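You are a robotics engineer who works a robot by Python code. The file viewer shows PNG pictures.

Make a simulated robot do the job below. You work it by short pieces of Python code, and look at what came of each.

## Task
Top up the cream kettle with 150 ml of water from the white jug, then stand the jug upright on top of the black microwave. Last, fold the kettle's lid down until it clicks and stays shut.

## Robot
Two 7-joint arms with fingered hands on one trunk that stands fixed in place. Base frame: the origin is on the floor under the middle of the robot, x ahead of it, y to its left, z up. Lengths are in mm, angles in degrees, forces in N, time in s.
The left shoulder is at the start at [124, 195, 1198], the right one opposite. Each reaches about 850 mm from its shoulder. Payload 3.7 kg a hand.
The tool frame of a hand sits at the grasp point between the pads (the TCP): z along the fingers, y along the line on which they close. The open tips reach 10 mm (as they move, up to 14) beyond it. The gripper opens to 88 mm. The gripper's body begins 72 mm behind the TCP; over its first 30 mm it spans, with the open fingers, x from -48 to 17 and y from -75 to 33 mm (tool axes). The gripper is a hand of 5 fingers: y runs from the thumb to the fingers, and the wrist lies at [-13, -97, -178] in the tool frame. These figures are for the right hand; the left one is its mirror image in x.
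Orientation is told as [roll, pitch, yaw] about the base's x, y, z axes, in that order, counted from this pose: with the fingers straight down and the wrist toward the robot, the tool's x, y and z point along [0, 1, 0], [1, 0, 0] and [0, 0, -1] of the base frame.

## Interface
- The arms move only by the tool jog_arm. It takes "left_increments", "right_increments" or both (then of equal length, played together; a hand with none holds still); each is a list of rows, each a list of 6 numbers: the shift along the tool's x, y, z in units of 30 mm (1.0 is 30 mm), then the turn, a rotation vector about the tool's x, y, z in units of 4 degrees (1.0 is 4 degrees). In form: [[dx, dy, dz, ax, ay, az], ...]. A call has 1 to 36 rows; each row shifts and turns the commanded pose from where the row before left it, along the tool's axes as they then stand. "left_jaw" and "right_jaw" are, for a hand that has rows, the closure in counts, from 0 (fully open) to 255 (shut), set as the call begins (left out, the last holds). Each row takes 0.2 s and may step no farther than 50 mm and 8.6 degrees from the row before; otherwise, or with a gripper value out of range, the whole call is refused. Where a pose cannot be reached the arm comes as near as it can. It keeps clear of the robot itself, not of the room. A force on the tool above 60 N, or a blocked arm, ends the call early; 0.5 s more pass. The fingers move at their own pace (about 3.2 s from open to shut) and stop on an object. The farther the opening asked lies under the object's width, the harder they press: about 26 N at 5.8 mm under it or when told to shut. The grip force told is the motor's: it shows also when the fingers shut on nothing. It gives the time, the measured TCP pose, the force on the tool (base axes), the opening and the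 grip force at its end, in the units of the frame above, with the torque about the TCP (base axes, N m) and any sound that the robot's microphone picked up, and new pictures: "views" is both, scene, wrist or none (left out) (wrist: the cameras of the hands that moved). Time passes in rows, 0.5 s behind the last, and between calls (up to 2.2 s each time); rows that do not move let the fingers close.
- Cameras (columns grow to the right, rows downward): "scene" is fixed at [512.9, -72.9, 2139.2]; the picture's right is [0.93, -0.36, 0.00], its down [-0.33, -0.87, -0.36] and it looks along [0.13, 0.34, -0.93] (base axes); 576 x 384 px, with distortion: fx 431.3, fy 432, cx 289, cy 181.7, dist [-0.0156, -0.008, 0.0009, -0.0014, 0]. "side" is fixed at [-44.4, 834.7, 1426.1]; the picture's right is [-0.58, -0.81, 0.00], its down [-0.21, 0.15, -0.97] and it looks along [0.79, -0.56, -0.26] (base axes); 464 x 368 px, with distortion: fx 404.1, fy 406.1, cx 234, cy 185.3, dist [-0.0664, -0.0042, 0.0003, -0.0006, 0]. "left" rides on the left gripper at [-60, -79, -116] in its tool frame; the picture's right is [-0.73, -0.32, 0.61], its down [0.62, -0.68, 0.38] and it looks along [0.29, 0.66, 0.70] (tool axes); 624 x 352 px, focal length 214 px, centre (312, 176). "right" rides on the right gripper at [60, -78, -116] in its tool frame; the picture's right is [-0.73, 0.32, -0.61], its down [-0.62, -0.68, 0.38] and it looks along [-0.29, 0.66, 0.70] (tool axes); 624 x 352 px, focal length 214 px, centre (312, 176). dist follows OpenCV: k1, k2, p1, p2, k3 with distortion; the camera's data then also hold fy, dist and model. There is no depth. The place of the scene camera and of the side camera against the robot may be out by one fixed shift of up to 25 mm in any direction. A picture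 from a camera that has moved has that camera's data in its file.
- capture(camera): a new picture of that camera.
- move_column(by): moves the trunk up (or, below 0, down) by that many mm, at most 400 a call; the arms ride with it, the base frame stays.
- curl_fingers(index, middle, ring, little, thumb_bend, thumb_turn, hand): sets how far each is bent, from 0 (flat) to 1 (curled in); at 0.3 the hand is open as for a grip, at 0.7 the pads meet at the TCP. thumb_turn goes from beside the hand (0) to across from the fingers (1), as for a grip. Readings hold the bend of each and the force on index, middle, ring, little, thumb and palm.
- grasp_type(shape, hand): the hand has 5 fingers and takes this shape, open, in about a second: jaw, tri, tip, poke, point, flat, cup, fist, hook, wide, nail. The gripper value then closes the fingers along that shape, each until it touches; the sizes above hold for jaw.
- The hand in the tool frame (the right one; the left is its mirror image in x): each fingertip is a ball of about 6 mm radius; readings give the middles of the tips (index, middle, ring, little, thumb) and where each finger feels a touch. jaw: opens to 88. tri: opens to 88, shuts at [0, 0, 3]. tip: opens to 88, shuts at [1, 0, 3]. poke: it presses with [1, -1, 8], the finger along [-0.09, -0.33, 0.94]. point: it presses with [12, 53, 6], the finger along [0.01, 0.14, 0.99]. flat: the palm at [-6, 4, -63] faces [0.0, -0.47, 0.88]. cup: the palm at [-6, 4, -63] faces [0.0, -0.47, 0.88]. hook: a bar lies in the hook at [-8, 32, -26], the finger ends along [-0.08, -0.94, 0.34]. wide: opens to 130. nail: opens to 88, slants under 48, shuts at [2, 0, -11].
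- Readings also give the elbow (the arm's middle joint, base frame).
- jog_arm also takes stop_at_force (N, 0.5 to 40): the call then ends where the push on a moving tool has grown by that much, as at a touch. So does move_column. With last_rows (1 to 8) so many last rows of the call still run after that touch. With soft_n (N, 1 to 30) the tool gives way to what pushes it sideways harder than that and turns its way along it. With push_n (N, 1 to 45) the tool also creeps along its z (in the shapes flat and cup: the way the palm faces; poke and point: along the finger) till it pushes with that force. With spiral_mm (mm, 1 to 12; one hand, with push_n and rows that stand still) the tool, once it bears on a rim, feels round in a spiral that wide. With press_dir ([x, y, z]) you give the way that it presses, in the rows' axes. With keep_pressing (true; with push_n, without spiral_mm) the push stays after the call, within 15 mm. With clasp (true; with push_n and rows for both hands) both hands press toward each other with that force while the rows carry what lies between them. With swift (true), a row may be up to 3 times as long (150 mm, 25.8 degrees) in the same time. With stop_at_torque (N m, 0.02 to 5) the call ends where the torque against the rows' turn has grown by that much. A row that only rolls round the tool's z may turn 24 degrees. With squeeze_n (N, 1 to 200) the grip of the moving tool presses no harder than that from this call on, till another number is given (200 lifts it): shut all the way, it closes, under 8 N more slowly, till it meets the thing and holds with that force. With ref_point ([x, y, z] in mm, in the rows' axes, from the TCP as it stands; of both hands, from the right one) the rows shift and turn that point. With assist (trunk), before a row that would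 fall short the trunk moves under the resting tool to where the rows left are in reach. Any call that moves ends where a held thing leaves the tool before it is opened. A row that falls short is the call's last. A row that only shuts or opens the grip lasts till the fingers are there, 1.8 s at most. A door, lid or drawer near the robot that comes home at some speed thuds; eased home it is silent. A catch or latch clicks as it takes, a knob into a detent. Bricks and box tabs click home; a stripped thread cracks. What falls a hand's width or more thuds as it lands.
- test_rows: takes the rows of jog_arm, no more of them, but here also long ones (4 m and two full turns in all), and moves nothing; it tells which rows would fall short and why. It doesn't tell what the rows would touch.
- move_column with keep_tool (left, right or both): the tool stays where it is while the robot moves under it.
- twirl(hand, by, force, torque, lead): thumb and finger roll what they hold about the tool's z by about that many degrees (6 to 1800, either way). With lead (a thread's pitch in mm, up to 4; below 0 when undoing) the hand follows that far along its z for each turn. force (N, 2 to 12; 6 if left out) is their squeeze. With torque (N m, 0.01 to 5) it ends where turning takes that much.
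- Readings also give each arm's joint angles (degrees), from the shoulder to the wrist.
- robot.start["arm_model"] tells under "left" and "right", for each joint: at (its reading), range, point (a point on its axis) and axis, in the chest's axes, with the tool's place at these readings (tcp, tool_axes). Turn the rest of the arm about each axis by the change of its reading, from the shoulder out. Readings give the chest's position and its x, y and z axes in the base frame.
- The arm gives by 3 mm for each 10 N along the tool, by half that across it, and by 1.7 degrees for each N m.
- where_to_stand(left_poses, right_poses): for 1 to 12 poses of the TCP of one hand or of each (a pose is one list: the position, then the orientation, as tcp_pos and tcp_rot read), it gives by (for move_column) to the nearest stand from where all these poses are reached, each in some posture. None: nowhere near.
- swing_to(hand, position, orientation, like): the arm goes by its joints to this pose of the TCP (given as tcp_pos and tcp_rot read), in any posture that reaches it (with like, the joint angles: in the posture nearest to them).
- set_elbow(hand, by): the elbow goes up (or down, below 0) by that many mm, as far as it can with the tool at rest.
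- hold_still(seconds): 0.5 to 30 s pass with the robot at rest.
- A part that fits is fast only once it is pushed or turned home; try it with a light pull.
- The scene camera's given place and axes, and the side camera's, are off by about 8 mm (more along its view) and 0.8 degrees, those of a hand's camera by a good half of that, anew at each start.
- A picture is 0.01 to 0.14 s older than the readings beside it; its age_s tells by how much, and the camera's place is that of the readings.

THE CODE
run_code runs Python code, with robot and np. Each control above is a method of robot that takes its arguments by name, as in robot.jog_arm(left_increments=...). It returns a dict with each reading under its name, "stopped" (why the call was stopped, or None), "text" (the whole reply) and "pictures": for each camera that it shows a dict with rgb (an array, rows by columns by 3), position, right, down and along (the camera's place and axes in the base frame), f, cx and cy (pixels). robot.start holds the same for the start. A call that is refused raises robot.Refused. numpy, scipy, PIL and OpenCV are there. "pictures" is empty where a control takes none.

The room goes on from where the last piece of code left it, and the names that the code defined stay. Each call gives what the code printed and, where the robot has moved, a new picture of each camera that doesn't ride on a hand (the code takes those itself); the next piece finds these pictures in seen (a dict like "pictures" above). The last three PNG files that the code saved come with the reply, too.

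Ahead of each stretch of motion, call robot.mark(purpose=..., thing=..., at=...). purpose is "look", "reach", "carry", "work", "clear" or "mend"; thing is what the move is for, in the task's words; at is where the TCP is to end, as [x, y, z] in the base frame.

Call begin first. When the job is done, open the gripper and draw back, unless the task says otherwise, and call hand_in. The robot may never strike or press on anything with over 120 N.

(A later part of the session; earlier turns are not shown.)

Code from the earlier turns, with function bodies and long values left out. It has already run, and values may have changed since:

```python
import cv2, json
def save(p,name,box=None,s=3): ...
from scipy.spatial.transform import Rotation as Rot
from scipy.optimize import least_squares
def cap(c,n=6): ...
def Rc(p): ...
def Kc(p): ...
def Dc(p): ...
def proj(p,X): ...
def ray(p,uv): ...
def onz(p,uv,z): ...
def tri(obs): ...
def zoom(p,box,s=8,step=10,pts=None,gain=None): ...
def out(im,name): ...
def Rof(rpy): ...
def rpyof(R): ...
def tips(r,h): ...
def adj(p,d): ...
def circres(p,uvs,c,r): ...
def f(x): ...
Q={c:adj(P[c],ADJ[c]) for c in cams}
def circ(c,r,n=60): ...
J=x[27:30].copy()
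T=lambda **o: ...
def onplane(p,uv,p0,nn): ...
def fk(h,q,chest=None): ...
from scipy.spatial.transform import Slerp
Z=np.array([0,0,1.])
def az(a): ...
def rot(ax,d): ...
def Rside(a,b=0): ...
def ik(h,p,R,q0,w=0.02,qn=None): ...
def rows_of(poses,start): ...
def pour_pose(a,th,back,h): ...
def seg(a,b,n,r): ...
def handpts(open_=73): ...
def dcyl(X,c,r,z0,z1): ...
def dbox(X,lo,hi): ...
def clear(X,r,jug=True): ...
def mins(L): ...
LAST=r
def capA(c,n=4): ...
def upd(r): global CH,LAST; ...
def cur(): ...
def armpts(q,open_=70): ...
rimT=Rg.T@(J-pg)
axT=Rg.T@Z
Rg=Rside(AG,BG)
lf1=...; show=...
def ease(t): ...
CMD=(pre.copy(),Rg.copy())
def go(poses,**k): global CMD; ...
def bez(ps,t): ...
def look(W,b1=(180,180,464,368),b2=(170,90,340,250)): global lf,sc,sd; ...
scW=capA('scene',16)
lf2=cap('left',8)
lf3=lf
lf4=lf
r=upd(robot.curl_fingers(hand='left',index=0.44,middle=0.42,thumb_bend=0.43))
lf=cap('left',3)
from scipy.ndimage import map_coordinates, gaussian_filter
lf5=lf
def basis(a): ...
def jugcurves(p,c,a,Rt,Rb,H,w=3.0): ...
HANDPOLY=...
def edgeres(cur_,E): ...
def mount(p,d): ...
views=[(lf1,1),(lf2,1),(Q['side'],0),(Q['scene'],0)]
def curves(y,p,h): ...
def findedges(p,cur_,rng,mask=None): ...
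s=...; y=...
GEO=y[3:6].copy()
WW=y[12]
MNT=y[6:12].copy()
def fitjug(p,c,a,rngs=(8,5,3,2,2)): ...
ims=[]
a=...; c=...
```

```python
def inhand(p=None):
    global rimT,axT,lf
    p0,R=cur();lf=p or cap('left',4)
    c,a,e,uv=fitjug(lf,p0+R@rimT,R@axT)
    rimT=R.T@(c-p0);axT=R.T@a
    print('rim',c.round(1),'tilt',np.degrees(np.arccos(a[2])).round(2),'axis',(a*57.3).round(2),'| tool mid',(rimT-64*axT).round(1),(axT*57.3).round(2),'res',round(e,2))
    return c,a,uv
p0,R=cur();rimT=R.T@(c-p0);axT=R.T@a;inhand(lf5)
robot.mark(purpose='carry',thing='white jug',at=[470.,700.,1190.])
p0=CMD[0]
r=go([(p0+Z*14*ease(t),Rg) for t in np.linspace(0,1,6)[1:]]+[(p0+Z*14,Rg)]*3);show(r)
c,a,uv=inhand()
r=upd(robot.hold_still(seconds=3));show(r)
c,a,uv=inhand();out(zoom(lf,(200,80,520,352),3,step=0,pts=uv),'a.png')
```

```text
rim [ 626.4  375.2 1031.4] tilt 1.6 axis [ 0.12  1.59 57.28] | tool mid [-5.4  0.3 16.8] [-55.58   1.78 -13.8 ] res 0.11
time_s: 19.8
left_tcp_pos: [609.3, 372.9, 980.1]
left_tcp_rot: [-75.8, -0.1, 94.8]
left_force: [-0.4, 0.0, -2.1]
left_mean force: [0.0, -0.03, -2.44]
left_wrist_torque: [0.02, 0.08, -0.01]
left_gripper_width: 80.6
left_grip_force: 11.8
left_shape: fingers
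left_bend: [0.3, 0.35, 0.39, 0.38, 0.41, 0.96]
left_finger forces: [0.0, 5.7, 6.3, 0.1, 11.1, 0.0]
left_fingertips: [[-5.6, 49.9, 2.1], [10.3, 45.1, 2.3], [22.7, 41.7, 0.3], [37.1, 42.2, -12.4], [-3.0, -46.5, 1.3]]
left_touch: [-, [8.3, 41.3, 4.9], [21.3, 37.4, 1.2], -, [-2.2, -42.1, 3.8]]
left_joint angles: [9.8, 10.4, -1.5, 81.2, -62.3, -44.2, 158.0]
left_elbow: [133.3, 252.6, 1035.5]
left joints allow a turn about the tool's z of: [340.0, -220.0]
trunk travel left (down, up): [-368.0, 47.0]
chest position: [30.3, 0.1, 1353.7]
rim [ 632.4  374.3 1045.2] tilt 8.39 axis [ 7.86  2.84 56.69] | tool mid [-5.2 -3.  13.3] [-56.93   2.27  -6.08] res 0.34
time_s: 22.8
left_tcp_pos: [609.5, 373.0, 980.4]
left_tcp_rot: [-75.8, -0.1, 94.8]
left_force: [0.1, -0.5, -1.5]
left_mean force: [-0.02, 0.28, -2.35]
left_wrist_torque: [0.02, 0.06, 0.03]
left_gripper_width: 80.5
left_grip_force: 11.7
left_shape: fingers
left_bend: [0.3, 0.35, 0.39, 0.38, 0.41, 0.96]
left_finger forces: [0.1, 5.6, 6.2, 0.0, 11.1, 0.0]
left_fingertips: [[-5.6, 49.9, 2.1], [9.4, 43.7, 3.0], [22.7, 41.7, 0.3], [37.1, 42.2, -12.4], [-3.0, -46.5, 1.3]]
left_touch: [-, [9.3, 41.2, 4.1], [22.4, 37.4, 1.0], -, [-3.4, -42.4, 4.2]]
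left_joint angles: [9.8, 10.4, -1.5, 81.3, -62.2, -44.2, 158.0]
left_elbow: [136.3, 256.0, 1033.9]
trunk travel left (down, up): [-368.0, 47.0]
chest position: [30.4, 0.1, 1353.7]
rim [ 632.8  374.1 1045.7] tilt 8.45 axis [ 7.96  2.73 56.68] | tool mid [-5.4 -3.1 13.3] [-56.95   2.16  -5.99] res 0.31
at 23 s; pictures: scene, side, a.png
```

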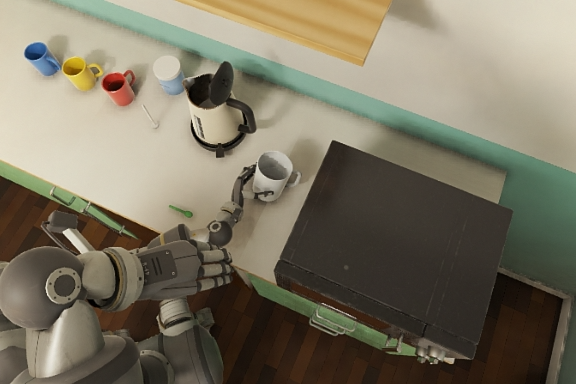

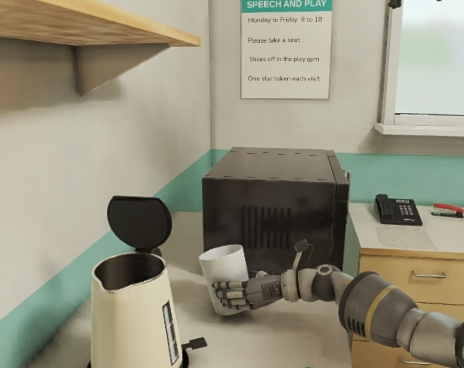

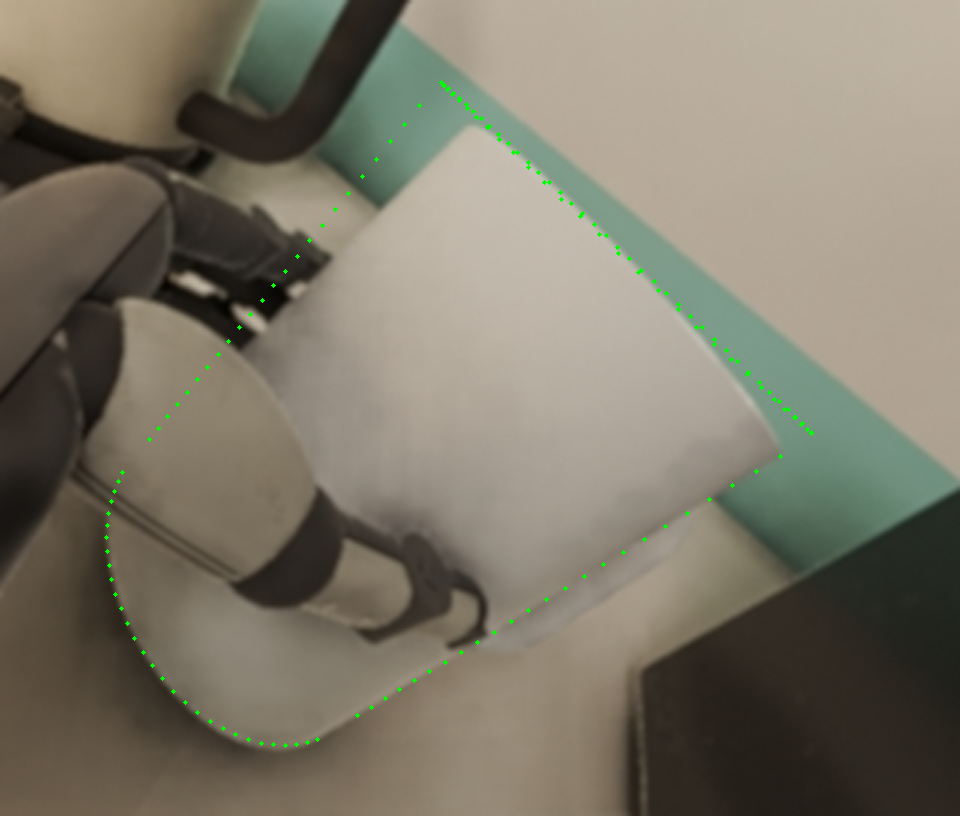

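```python
def jugcurves(p,c,a,Rt,Rb,H,w=3.0):
    a=a/np.linalg.norm(a);v=p['position']-c;h=v@a;e1=v-h*a;d=np.linalg.norm(e1);e1/=d;e2=np.cross(a,e1)
    t0=np.arccos(np.clip((Rt+(Rt-Rb)/H*h)/d,-1,1))
    def C(t,r,z): return c+np.outer(r*np.cos(t),e1)+np.outer(r*np.sin(t),e2)+np.outer(z+0*t,a)
    o={}
    o['far']=C(np.linspace(t0+.15,2*np.pi-t0-.15,40),Rt,0) if h>0 else C(np.linspace(t0-.15,-t0+.15,40),Rt,0)
    o['nearin']=C(np.linspace(-t0+.15,t0-.15,30),Rt-w,0)
    s=np.linspace(0.05,0.92,24)
    o['s1']=C(t0+0*s,Rt+(Rb-Rt)*s,-H*s);o['s2']=C(-t0+0*s,Rt+(Rb-Rt)*s,-H*s)
    o['bot']=C(np.linspace(-t0+.1,t0-.1,30),Rb,-H)
    return {k:proj(p,x) for k,x in o.items()}
sd=capA('side');sc=capA('scene')
c0=tri([(sc,np.array((275,167.5))),(sd,np.array((221,253.5)))]);print(c0)
best=None
for ax_ in [10,14,18]:
  for ay in [2,6]:
    o=fitjug(lf,c0[0],np.array([ax_,ay,55.])/57,rngs=(10,8,5,3,2,2));print(o[0].round(1),(o[1]*57.3).round(1),o[2].round(2))
    if best is None or o[2]<best[2]:best=o
c,a,e,uv=best
print('lowest',c[2]-127*a[2]-43*np.hypot(a[0],a[1]))
out(zoom(lf,(200,80,520,352),3,step=0,pts=uv),'a.png')
cv=lambda p:np.vstack(list(jugcurves(p,c,a,*GEO,0).values()))[::3]
out(np.hstack([zoom(sc,(225,140,315,220),8,step=0,pts=cv(sc)),zoom(sd,(190,243,280,323),8,step=0,pts=cv(sd))]),'b.png')
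out(np.hstack([zoom(scW,(245,150,300,200),13,step=5),zoom(sc,(250,147,305,197),13,step=5)]),'c.png')
```

```text
(array([ 647.99813067,  376.8354515 , 1029.96039642]), [array([ 0.2, -0.5]), array([0.6, 0.2])])
[ 649.7  379.9 1035.3] [16.8  5.5 54.5] 0.33
[ 649.7  379.9 1035.3] [16.8  5.5 54.5] 0.31
[ 649.7  379.9 1035.3] [16.8  5.5 54.5] 0.35
[ 649.7  379.9 1035.3] [16.8  5.5 54.5] 0.31
[ 649.7  379.9 1035.3] [16.9  5.5 54.5] 0.34
[ 649.8  379.9 1035.3] [16.9  5.5 54.5] 0.31
lowest 901.2754260647162
at 23 s; pictures: a.png, b.png, c.png
```

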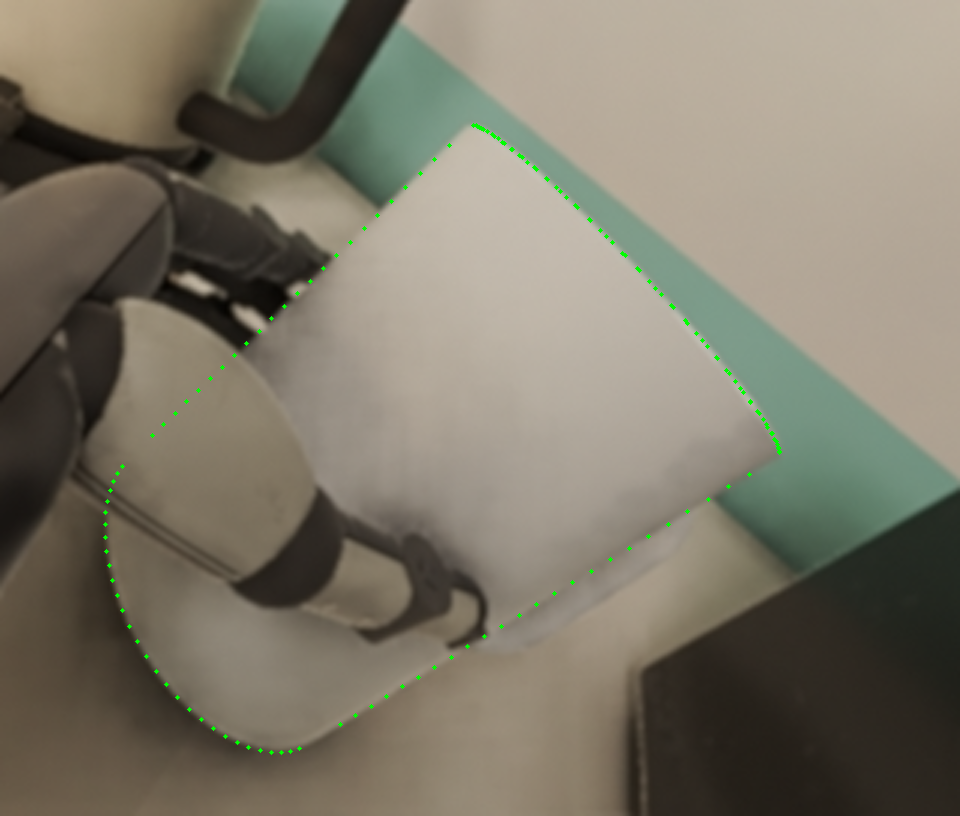

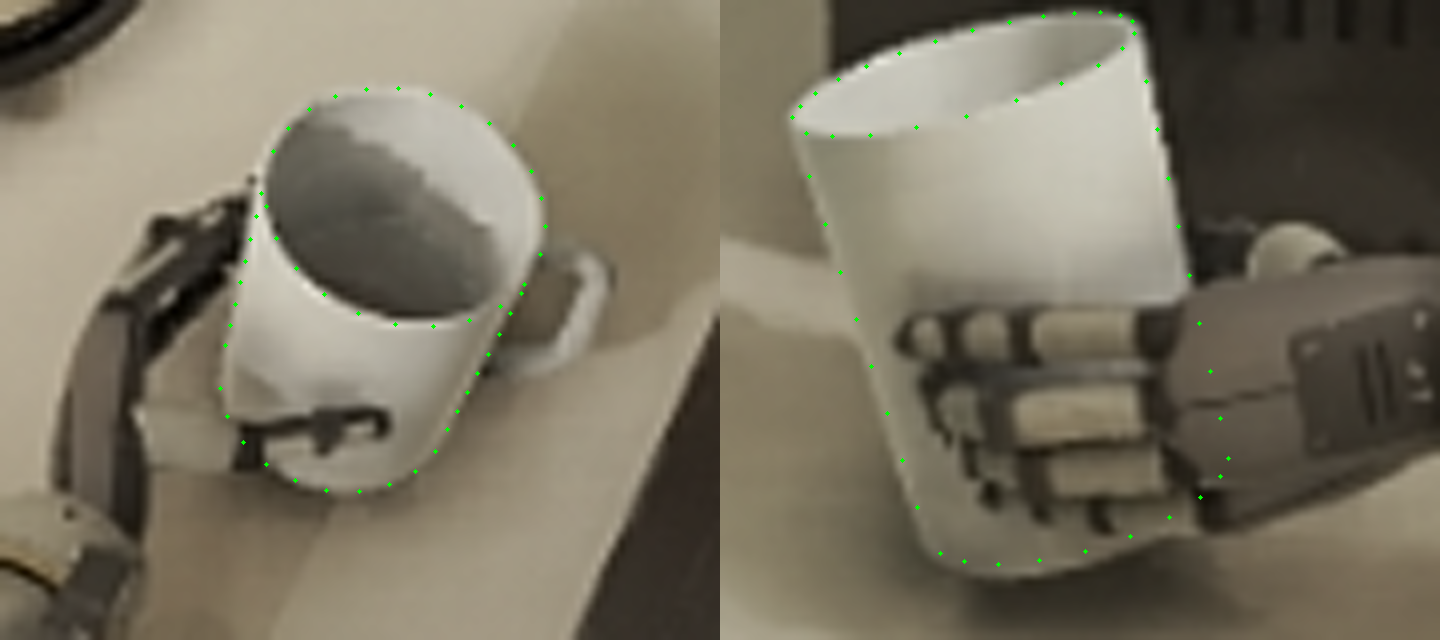

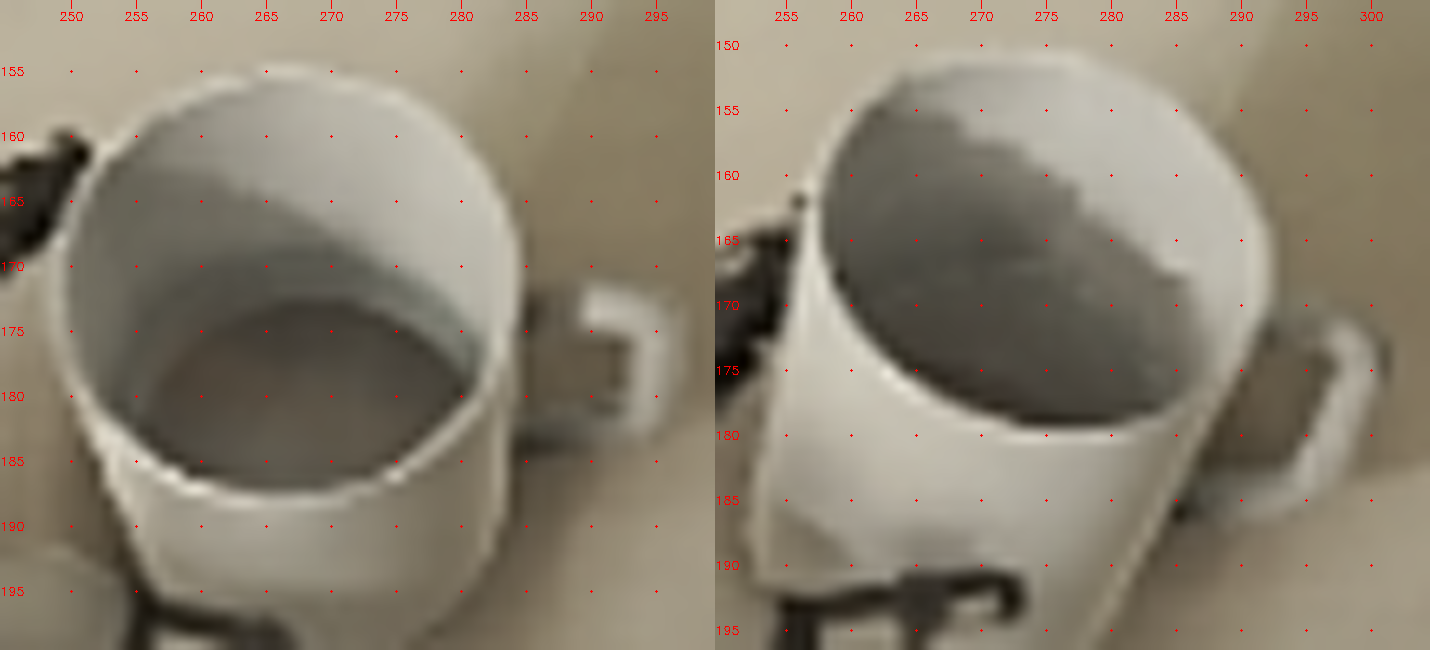

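```python
tl_=np.degrees(np.arccos(a[2]));d=np.r_[a[:2]/np.linalg.norm(a[:2]),0]
Eg=c-128*a+42*(d*np.cos(np.radians(tl_))-Z*np.sin(np.radians(tl_)))
axr=np.cross(a,Z);p0=CMD[0]
poses=[(Eg+rot(axr,tl_*ease(t))@(p0-Eg),Rg) for t in np.linspace(0,1,9)[1:]]
print(Eg,poses[-1][0])
robot.mark(purpose='mend',thing='white jug',at=[float(v) for v in poses[-1][0].round()])
r=go(poses);show(r)
cJ=Eg-42*d;cJ[2]=1030.5
lf=cap('left',4);c,a,e,uv=fitjug(lf,cJ,Z,rngs=(12,8,5,3,2,2));print(c,a*57.3,e)
out(zoom(lf,(200,80,520,352),3,step=0,pts=uv),'a.png')
```

```text
[650.10645318 379.98927539 900.63301981] [587.85357059 364.81032606 964.38799354]
time_s: 24.7
left_tcp_pos: [588.0, 364.6, 965.2]
left_tcp_rot: [-76.1, -0.2, 94.9]
left_force: [0.6, -0.1, 2.3]
left_wrist_torque: [0.19, -0.04, -0.01]
left_gripper_width: 80.5
left_grip_force: 11.5
left_shape: fingers
left_bend: [0.3, 0.35, 0.4, 0.38, 0.41, 0.96]
left_finger forces: [0.1, 6.3, 4.8, 0.1, 11.4, 0.0]
left_fingertips: [[-5.6, 49.9, 2.1], [8.7, 44.2, 3.6], [21.6, 39.6, -0.3], [37.1, 42.2, -12.4], [-3.0, -46.5, 1.3]]
left_touch: [-, [7.5, 41.4, 5.0], [21.0, 37.7, 1.8], -, [-3.6, -42.2, 4.0]]
left_joint angles: [6.0, 9.6, -1.5, 83.3, -65.3, -44.0, 160.8]
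left_elbow: [114.0, 250.7, 1029.7]
left joints allow a turn about the tool's z of: [340.0, -220.0]
trunk travel left (down, up): [-368.0, 47.0]
chest position: [29.9, -0.3, 1353.8]
[ 607.89372853  369.88104956 1031.80406509] [-0.78921587  2.41696792 57.24356212] 0.10211456390507903
at 25 s; pictures: scene, side, a.png
```

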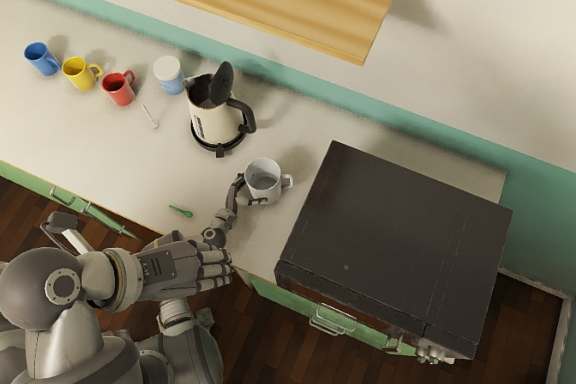

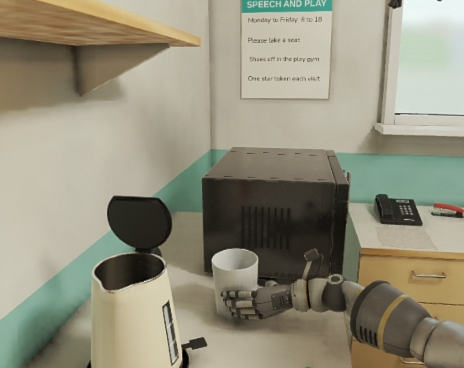

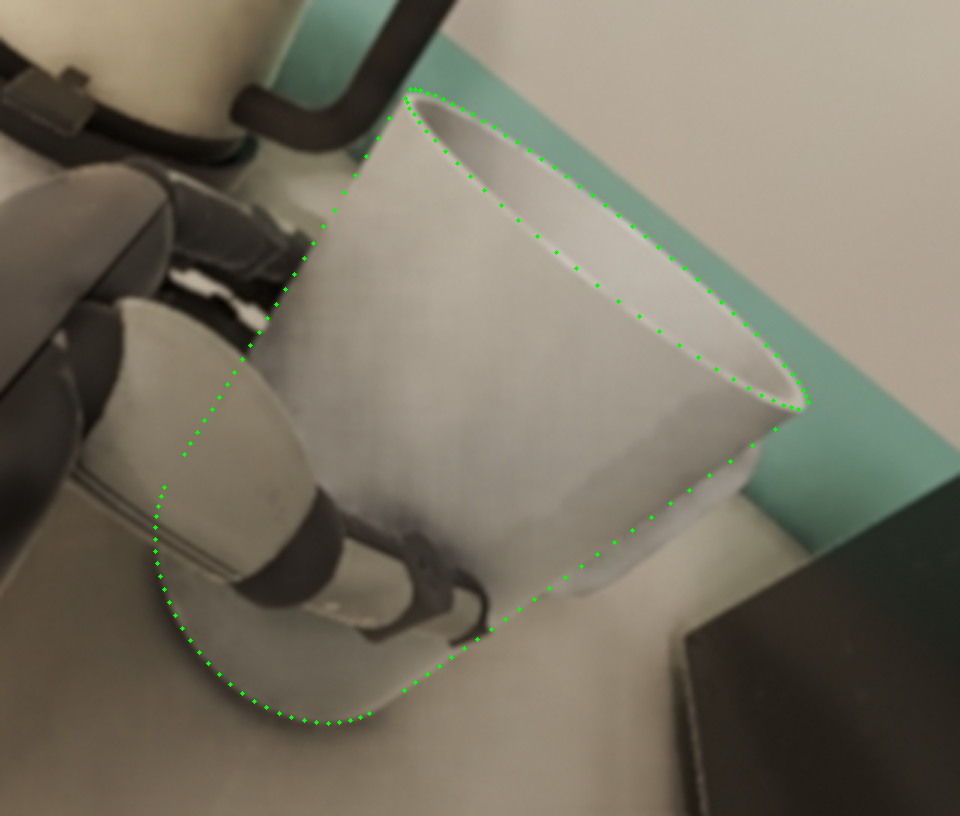

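```python
r=upd(robot.grasp_type(shape='wide',hand='left'));show(r)
lf=cap('left',6);c,a,e,uv=fitjug(lf,c+[2,-4,-1],Z,rngs=(12,8,5,3,2,2));print(c,a*57.3,e)
J2=c.copy()
sd=capA('side',8);sc=capA('scene',8)
p0,R=cur();lm=mount(lf,MNT)
# rectified views of the finger planes in tool y,z
def rect(p,x,s=5):
    yy,zz=np.meshgrid(np.arange(95,-85,-1/s),np.arange(20,-100,-1/s))
    X=p0+np.c_[np.full(yy.size,x),yy.ravel(),zz.ravel()]@R.T
    uv=proj(p,X).astype(np.float32).reshape(*yy.shape,2)
    im=cv2.remap((255*(p['rgb']/255.)**0.65).astype(np.uint8),uv[...,0],uv[...,1],cv2.INTER_CUBIC)
    for yv in range(-80,91,10):
        for zv in range(-90,11,10): cv2.circle(im,(int((95-yv)*s),int((20-zv)*s)),1,(255,0,0),-1)
        cv2.putText(im,str(yv),(int((95-yv)*s)-10,12),0,.4,(255,0,0))
    for zv in range(-90,11,10): cv2.putText(im,str(zv),(0,int((20-zv)*s)+4),0,.4,(255,0,0))
    return im
out(np.vstack([rect(lm,-5),rect(sc,0)]),'a.png')
out(zoom(lm,(230,110,320,190),10,step=0,gain=0.55,pts=proj(lm,tips(r,'left'))),'b.png')
```

```text
time_s: 25.6
left_tcp_pos: [587.9, 364.2, 964.8]
left_tcp_rot: [-75.8, -0.1, 94.9]
left_force: [-0.1, 0.3, 0.4]
left_wrist_torque: [-0.01, -0.01, -0.02]
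left_gripper_width: 82.7
left_grip_force: 0.0
left_shape: wide
left_bend: [0.28, 0.32, 0.36, 0.36, 0.35, 0.95]
left_finger forces: [0.0, 0.0, 0.0, 0.0, 0.0, 0.0]
left_fingertips: [[-5.9, 53.1, 0.7], [7.7, 47.5, 3.1], [22.3, 42.9, 0.0], [35.5, 44.9, -13.7], [-4.1, -49.6, 0.3]]
left_joint angles: [6.0, 9.6, -1.4, 83.1, -65.1, -44.0, 160.9]
left_elbow: [114.0, 250.7, 1029.7]
trunk travel left (down, up): [-368.0, 47.0]
chest position: [30.1, -0.2, 1353.7]
[ 609.3312445   365.70978554 1030.19651906] [ 0.00492141  0.02039128 57.29999616] 0.129122028659778
at 26 s; pictures: scene, side, a.png, b.png
```

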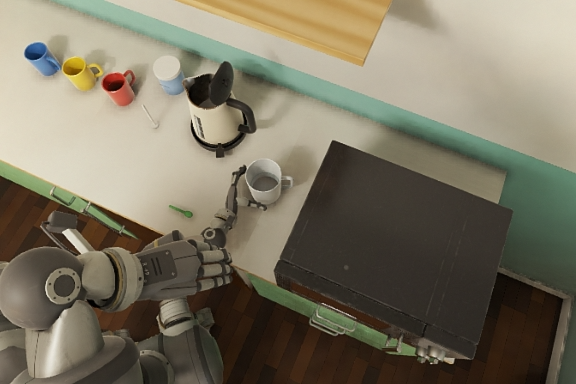

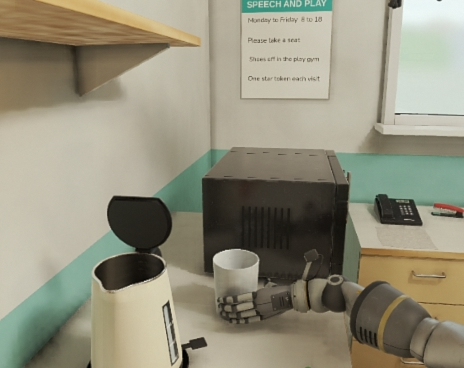

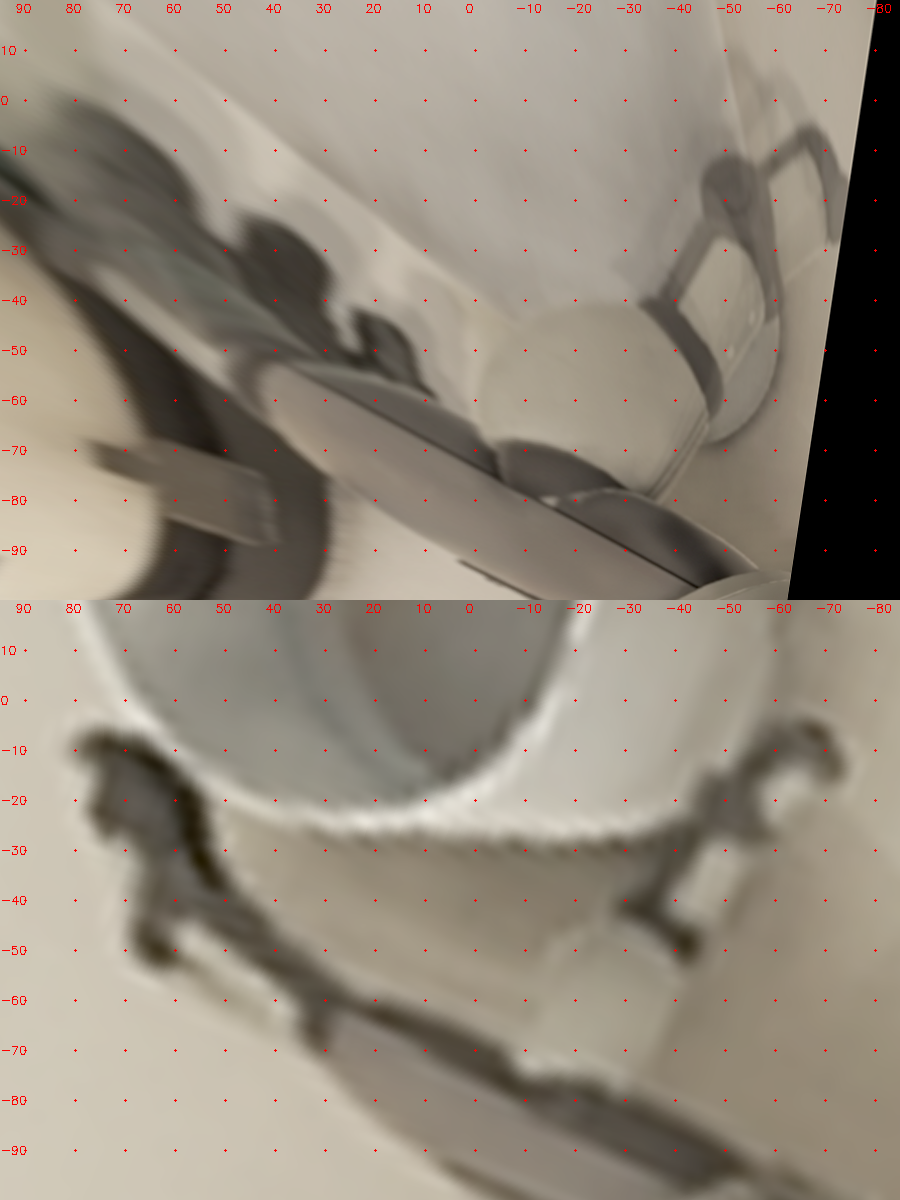

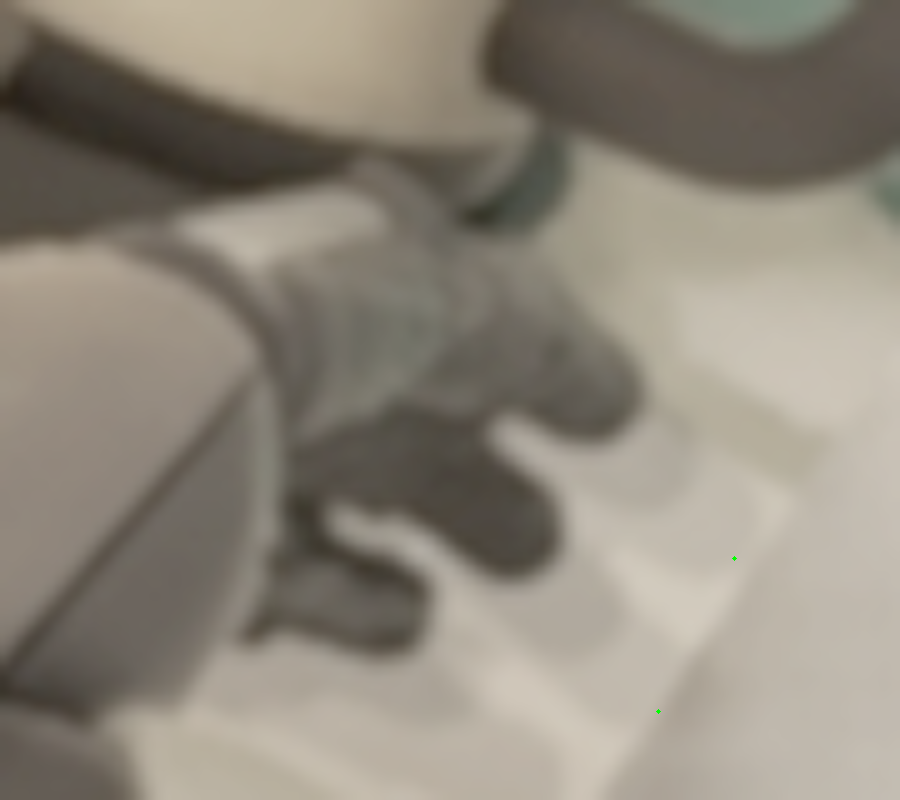

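```python
lf=cap('left',8);lm=mount(lf,MNT);sd=capA('side',8);sc=capA('scene',16);scW2=sc
c,a,e,uv=fitjug(lf,J2,Z,rngs=(3,2,2));print(c,a*57.3,e);J2=c.copy()
TW=p0+np.array([[-5.1, 70.3, -12.0], [9.0, 71.6, -11.1], [22.5, 71.2, -14.3], [38.4, 66.2, -31.8], [0.1, -71.5, -12.9]])@R.T
out(zoom(lm,(230,110,320,190),11,step=5,gain=0.55,pts=proj(lm,TW)),'a.png')
out(zoom(sd,(205,270,295,335),12,step=5,gain=0.7,pts=proj(sd,TW)),'b.png')
out(zoom(sc,(215,155,295,220),14,step=5,gain=0.7,pts=proj(sc,TW)),'c.png')
```

```text
[ 609.2980429   365.70514185 1030.16840562] [-0.00566683  0.02969435 57.29999203] 0.11413356731687538
at 26 s; pictures: a.png, b.png, c.png
```

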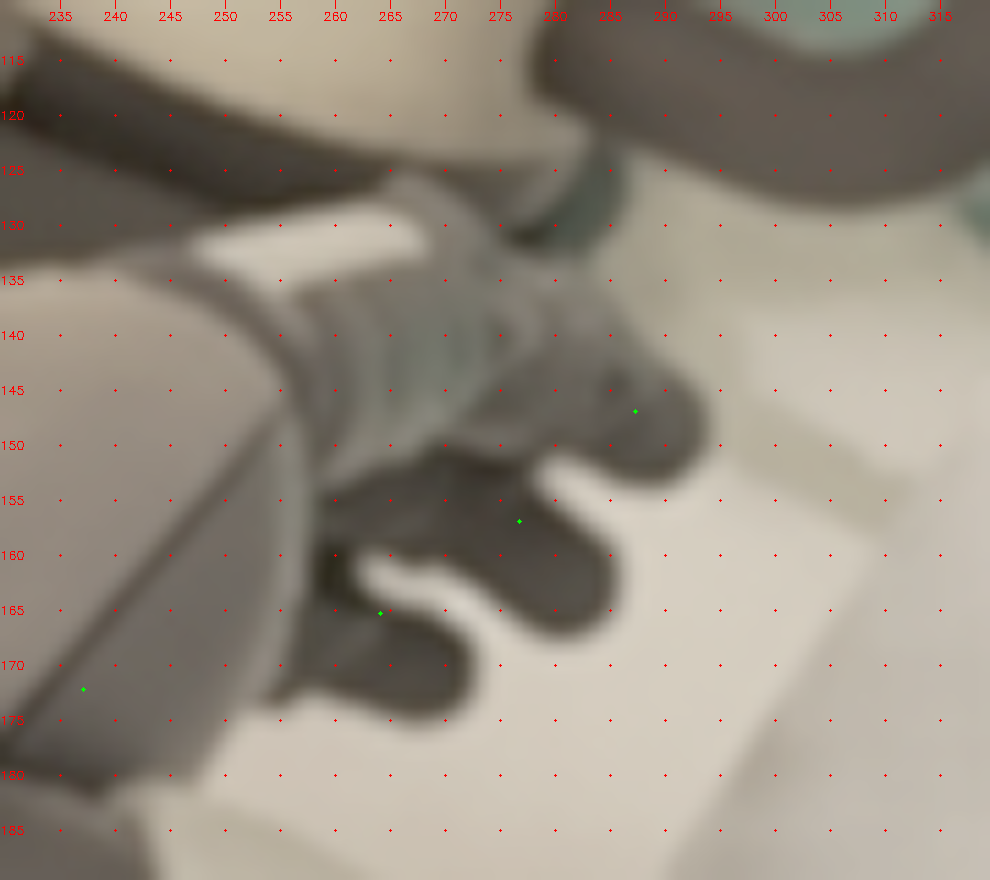

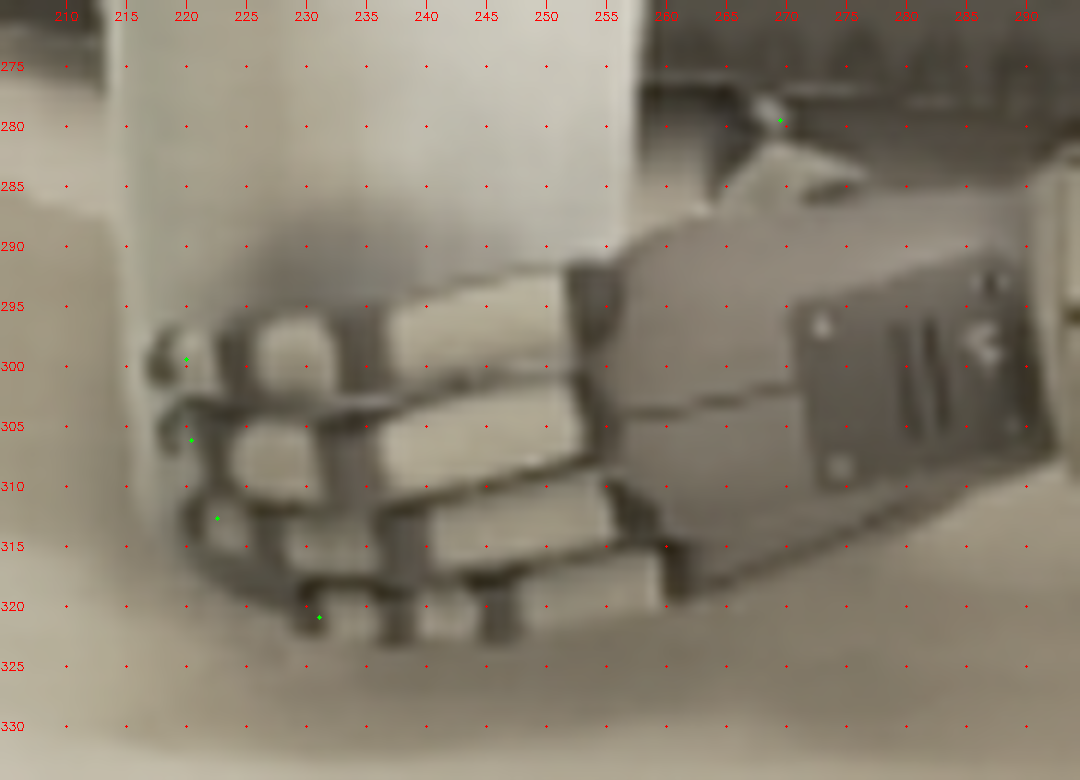

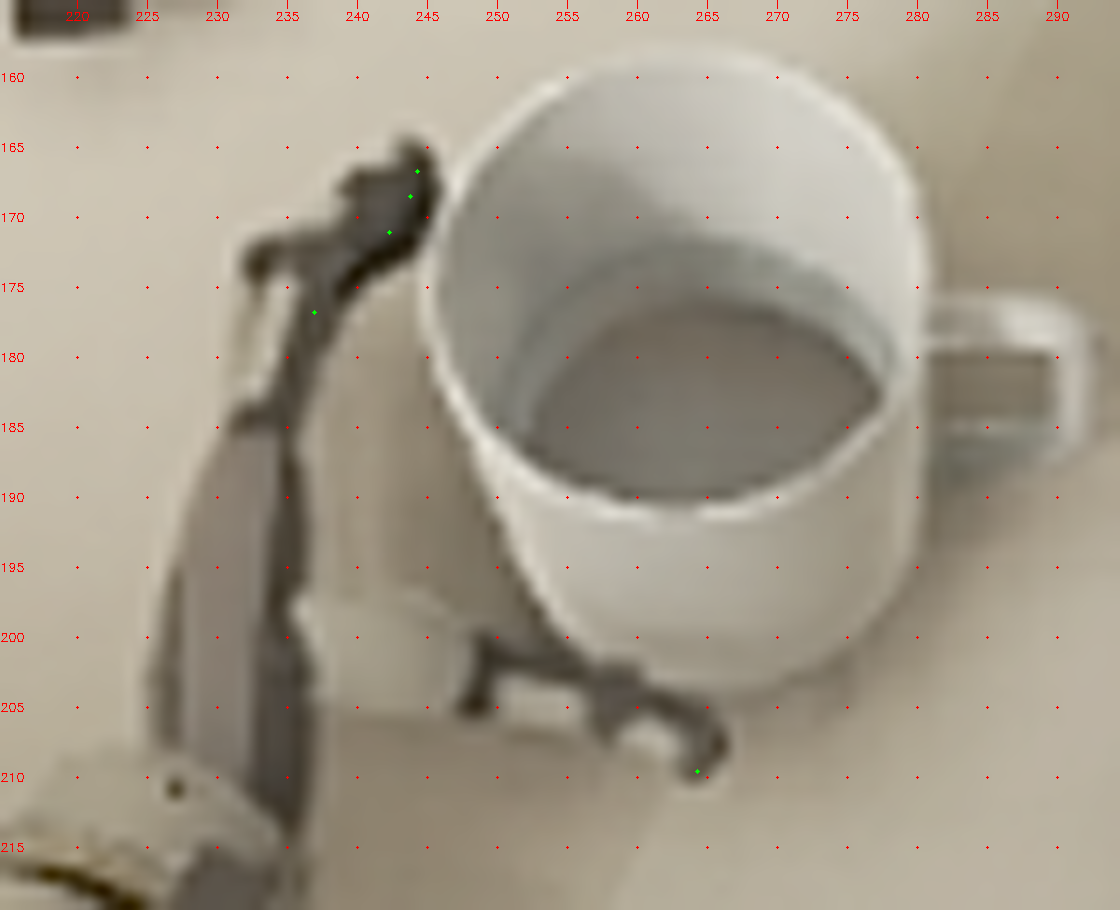

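```python
AG=0;BG=9;GH=978
Rg=Rside(AG,BG);pg=np.r_[J2[:2],GH]-3.5*az(AG)-12.5*az(AG+90)
q,e=ik('left',pg,Rg,np.array(LAST['left_joint angles']));print(q.round(),e,clear(*armpts(q),jug=False))
def interp(A,B,n,e=ease):
    sl=Slerp([0,1],Rot.from_matrix([A[1],B[1]]))
    return [(A[0]+(B[0]-A[0])*e(t),sl(float(np.clip(e(t),0,1))).as_matrix()) for t in np.linspace(0,1,n+1)[1:]]
poses=interp(CMD,(pg,Rg),6)
t=robot.test_rows(left_increments=rows_of(poses,CMD))['text'];print(t)
if q[6]<170 and t.startswith('every'):
    robot.mark(purpose='mend',thing='white jug',at=[float(v) for v in pg.round()])
    r=go(poses,left_jaw=0);show(r)
    p0,R=cur();rimT=R.T@(J2-p0);axT=R.T@Z;inhand()
    r=go([CMD]*4,left_jaw=255,squeeze_n=6);show(r)
    c,a,uv=inhand();out(zoom(lf,(200,80,520,352),3,step=0,pts=uv),'a.png')
```

```text
[  7.  11.  -3.  81. -70. -39. 169.] 0.0031852793241406315 {'counter': 29.96441251012405, 'micro': 88.1632750808906, 'kettle': 120.03968056504064, 'spout': 256.3037395579074, 'khandle': 98.80091920222876, 'lid': 171.54246445734512, 'switch': 85.16026953104765, 'shelf': 460.6995725736358, 'wall': 315.60498563795466}
every row is in reach
left fingertips at the last pose, as now bent (base frame): [[595.0, 423.0, 985.0], [596.0, 421.0, 970.0], [590.0, 421.0, 957.0], [570.0, 417.0, 945.0], [595.0, 284.0, 981.0]]
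time_s: 27.9
left_tcp_pos: [605.3, 353.0, 977.4]
left_tcp_rot: [-81.0, 0.2, 90.0]
left_force: [0.0, 0.5, -0.1]
left_wrist_torque: [-0.02, -0.02, -0.02]
left_gripper_width: 130.1
left_grip_force: 0.1
left_shape: wide
left_bend: [0.13, 0.15, 0.12, 0.0, 0.0, 1.0]
left_finger forces: [0.0, 0.0, 0.0, 0.0, 0.1, 0.1]
left_fingertips: [[-5.1, 69.7, -12.3], [9.2, 71.5, -10.7], [23.2, 70.4, -14.6], [37.8, 65.6, -30.7], [0.1, -70.8, -12.1]]
left_joint angles: [7.5, 10.7, -2.7, 81.1, -69.5, -38.7, 168.2]
left_elbow: [122.8, 253.4, 1030.4]
left joints allow a turn about the tool's z of: [10.0, -220.0]
trunk travel left (down, up): [-368.0, 47.0]
chest position: [30.2, -0.1, 1353.7]
rim [ 608.2  366.6 1031.6] tilt 0.12 axis [-0.05 -0.11 57.3 ] | tool mid [ 9.2 13.7  4.4] [-56.59  -0.31  -9.01] res 0.12
time_s: 31.3
left_tcp_pos: [604.9, 352.9, 977.2]
left_tcp_rot: [-80.9, 0.0, 90.2]
left_force: [-0.6, -0.2, -0.1]
left_mean force: [-0.15, 0.08, 0.12]
left_wrist_torque: [0.01, -0.02, 0.03]
left_gripper_width: 102.0
left_grip_force: 5.8
left_shape: wide
left_bend: [0.23, 0.24, 0.24, 0.24, 0.33, 0.98]
left_finger forces: [0.5, 2.2, 0.7, 0.0, 4.1, 0.0]
left_fingertips: [[-4.9, 61.5, -5.1], [8.8, 59.9, -2.5], [23.5, 58.5, -4.5], [37.3, 53.9, -19.9], [-0.6, -42.6, 3.1]]
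left_touch: [[-5.4, 54.6, -6.1], [8.4, 54.7, -1.3], [21.6, 53.2, -2.1], -, [0.5, -38.4, 0.2]]
left_joint angles: [7.4, 10.7, -2.7, 81.1, -69.5, -38.8, 168.1]
left_elbow: [122.8, 253.4, 1030.4]
left joints allow a turn about the tool's z of: [10.0, -220.0]
trunk travel left (down, up): [-368.0, 47.0]
chest position: [30.2, -0.2, 1353.7]
rim [ 611.8  362.9 1031.6] tilt 0.15 axis [-0.03 -0.15 57.3 ] | tool mid [ 8.4 10.2  8.4] [-56.57  -0.15  -9.1 ] res 0.19
at 31 s; pictures: scene, side, a.png
```

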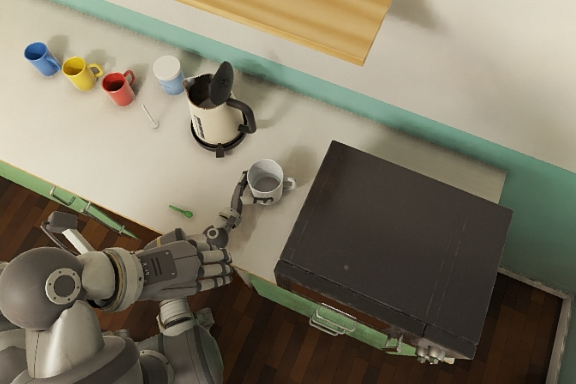

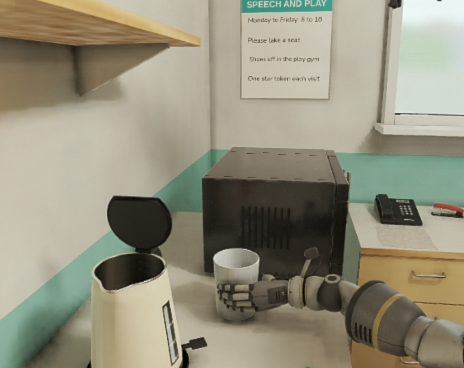

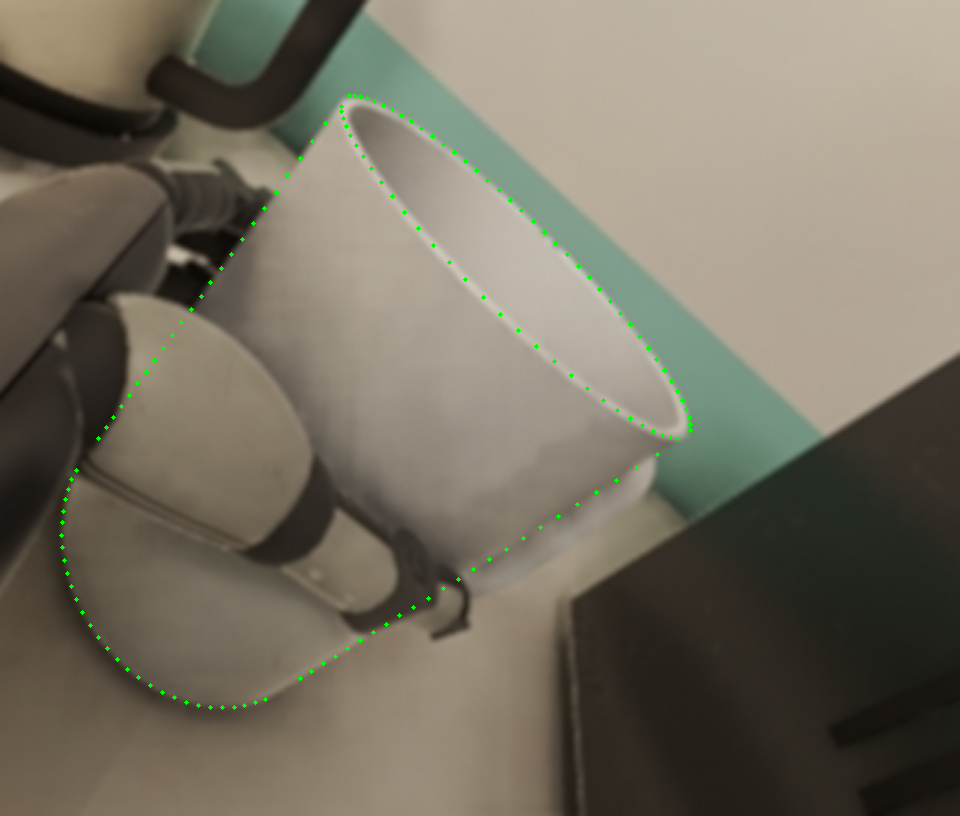

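```python
def show(r,keys=('left_tcp_pos','left_tcp_rot','left_force','left_mean force','left_wrist_torque','left_gripper_width','left_grip_force','left_bend','left_finger forces','left_fingertips','left_touch','left_joint angles','left_elbow')):
    print(' | '.join(l.replace('left_','') for l in r['text'].split('\n') if not l.startswith(('right_','chest axes','trunk travel','left joints allow','left_shape'))))
r=go([CMD]*4,left_jaw=255,squeeze_n=200);show(r)
c,a,uv=inhand();out(zoom(lf,(200,80,520,352),3,step=0,pts=uv),'a.png')
```

```text
time_s: 32.2 | tcp_pos: [605.1, 353.3, 976.3] | tcp_rot: [-81.0, 0.0, 89.9] | force: [0.0, -0.3, 0.6] | mean force: [-0.21, -0.29, 0.17] | wrist_torque: [0.09, 0.01, 0.01] | gripper_width: 103.7 | grip_force: 25.8 | bend: [0.24, 0.24, 0.25, 0.24, 0.04, 0.98] | finger forces: [10.4, 8.4, 3.6, 0.1, 23.3, 0.0] | fingertips: [[-4.7, 59.6, -4.8], [8.8, 59.9, -2.5], [23.1, 56.4, -4.1], [37.3, 53.9, -19.9], [-1.1, -39.4, 4.0]] | touch: [[-5.4, 56.8, -4.7], [8.9, 55.5, -1.9], [22.3, 53.8, -1.8], -, [-1.0, -36.3, 0.6]] | joint angles: [7.4, 10.7, -2.7, 81.2, -69.6, -38.8, 168.1] | elbow: [122.8, 253.4, 1030.4] | chest position: [30.1, -0.2, 1353.7]
rim [ 614.3  363.2 1031.1] tilt 0.5 axis [ 0.02  0.5  57.3 ] | tool mid [ 7.6  9.3 10.5] [-56.6    0.5   -8.94] res 0.11
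at 32 s; pictures: scene, side, a.png
```

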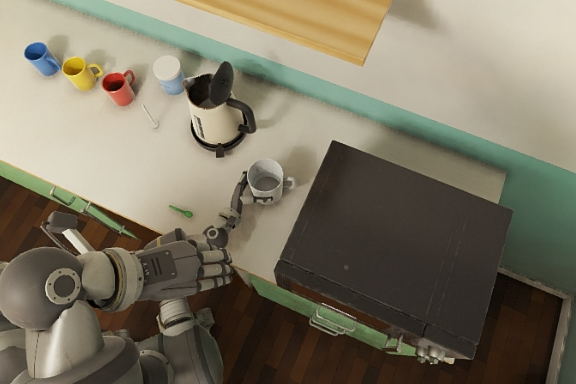

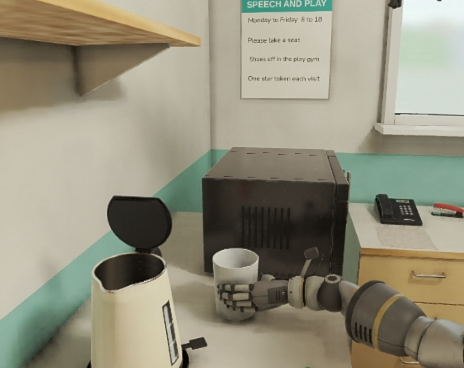

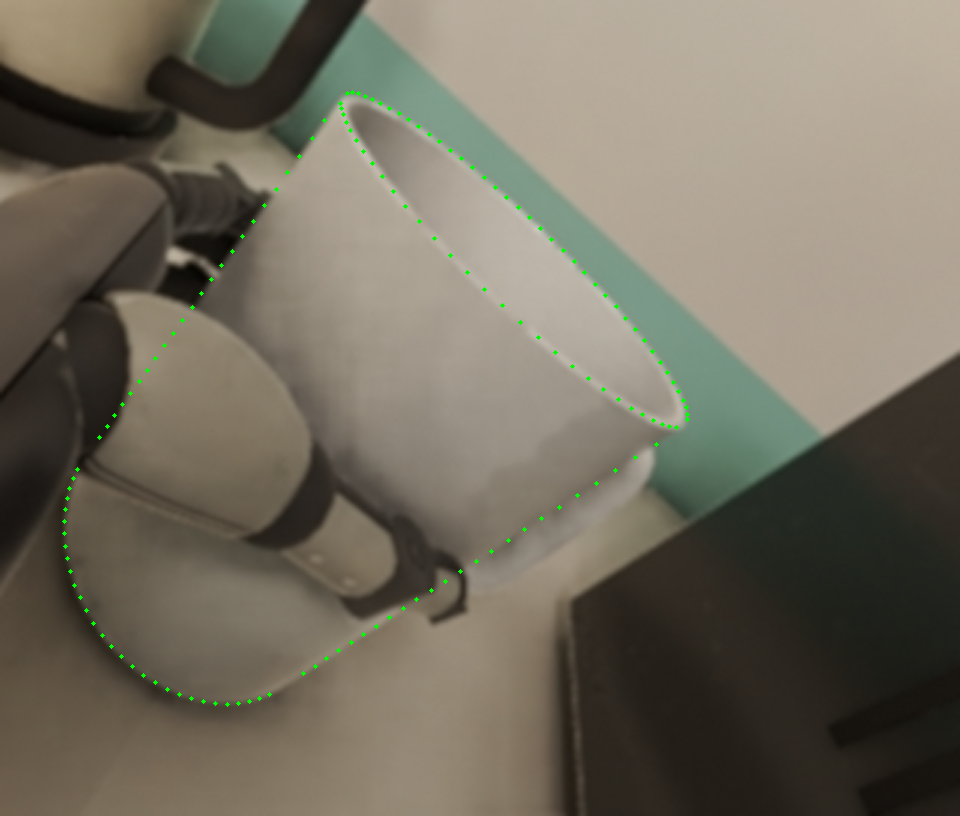

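```python
robot.mark(purpose='carry',thing='white jug',at=[470.,700.,1190.])
r=go(interp(CMD,(CMD[0]+Z*20,Rg),6));show(r)
c,a,uv=inhand()
WT=[]
for i in range(2):
    r=upd(robot.hold_still(seconds=2));WT.append(r['left_mean force']);show(r)
    c,a,uv=inhand()
out(zoom(lf,(200,80,520,352),3,step=0,pts=uv),'a.png')
```

```text
time_s: 33.9 | tcp_pos: [605.1, 353.1, 997.2] | tcp_rot: [-80.8, 0.2, 90.2] | force: [0.9, -0.4, -3.5] | wrist_torque: [-0.02, 0.03, -0.01] | gripper_width: 103.7 | grip_force: 26.3 | bend: [0.24, 0.24, 0.24, 0.24, 0.03, 0.99] | finger forces: [10.5, 8.6, 4.3, 0.0, 23.4, 0.0] | fingertips: [[-4.1, 60.3, -5.1], [10.5, 59.2, -2.0], [24.4, 57.9, -5.2], [37.3, 53.9, -19.9], [1.1, -40.2, 3.4]] | touch: [[-5.4, 56.9, -5.4], [10.0, 55.5, -2.4], [22.8, 54.3, -2.4], -, [0.9, -35.7, 0.6]] | joint angles: [7.1, 10.7, -2.0, 85.4, -64.8, -39.7, 162.0] | elbow: [119.4, 256.6, 1028.7] | chest position: [30.4, -0.0, 1353.7]
rim [ 614.5  364.1 1049.7] tilt 2.65 axis [ 2.64  0.27 57.24] | tool mid [10.2 10.7  8.2] [-56.92   0.07  -6.55] res 0.14
time_s: 35.9 | tcp_pos: [605.3, 353.3, 997.4] | tcp_rot: [-80.8, 0.2, 90.2] | force: [-0.2, -0.7, -3.7] | mean force: [-0.03, 0.28, -2.83] | wrist_torque: [0.0, 0.03, -0.03] | gripper_width: 103.3 | grip_force: 26.2 | bend: [0.24, 0.24, 0.24, 0.24, 0.07, 0.99] | finger forces: [9.8, 8.4, 4.5, 0.0, 22.7, 0.0] | fingertips: [[-4.1, 60.3, -5.1], [10.5, 59.2, -2.0], [23.3, 56.7, -3.8], [37.3, 53.9, -19.9], [1.1, -40.2, 3.4]] | touch: [[-4.4, 55.5, -4.9], [9.9, 56.9, -1.8], [23.0, 54.4, -3.0], -, [0.2, -36.1, 0.1]] | joint angles: [7.1, 10.7, -2.0, 85.4, -64.7, -39.7, 162.0] | elbow: [119.4, 256.6, 1028.7] | chest position: [30.5, 0.1, 1353.7]
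rim [ 614.4  364.1 1049.9] tilt 2.31 axis [ 2.3   0.21 57.25] | tool mid [10.2 10.6  8.3] [-56.88   0.    -6.89] res 0.11
time_s: 37.9 | tcp_pos: [605.3, 353.3, 997.4] | tcp_rot: [-80.8, 0.2, 90.2] | force: [-0.7, -0.7, -3.9] | mean force: [0.05, 0.07, -3.07] | wrist_torque: [-0.03, 0.03, 0.03] | gripper_width: 103.3 | grip_force: 26.0 | bend: [0.24, 0.24, 0.25, 0.24, 0.0, 0.99] | finger forces: [8.5, 8.3, 6.0, 0.1, 22.1, 0.0] | fingertips: [[-3.8, 58.8, -5.1], [10.5, 59.2, -2.0], [23.8, 56.0, -2.8], [37.3, 53.9, -19.9], [1.1, -40.2, 3.4]] | touch: [[-5.4, 56.2, -4.4], [8.4, 55.1, -1.3], [22.8, 54.2, -2.1], -, [1.4, -36.4, 1.0]] | joint angles: [7.1, 10.7, -2.0, 85.4, -64.7, -39.7, 161.9] | elbow: [119.4, 256.6, 1028.7] | chest position: [30.5, 0.1, 1353.7]
rim [ 613.4  364.  1050.4] tilt 0.89 axis [ 0.79  0.41 57.29] | tool mid [ 9.7 10.3  8.9] [-56.68   0.2   -8.38] res 0.1
at 38 s; pictures: scene, side, a.png
```

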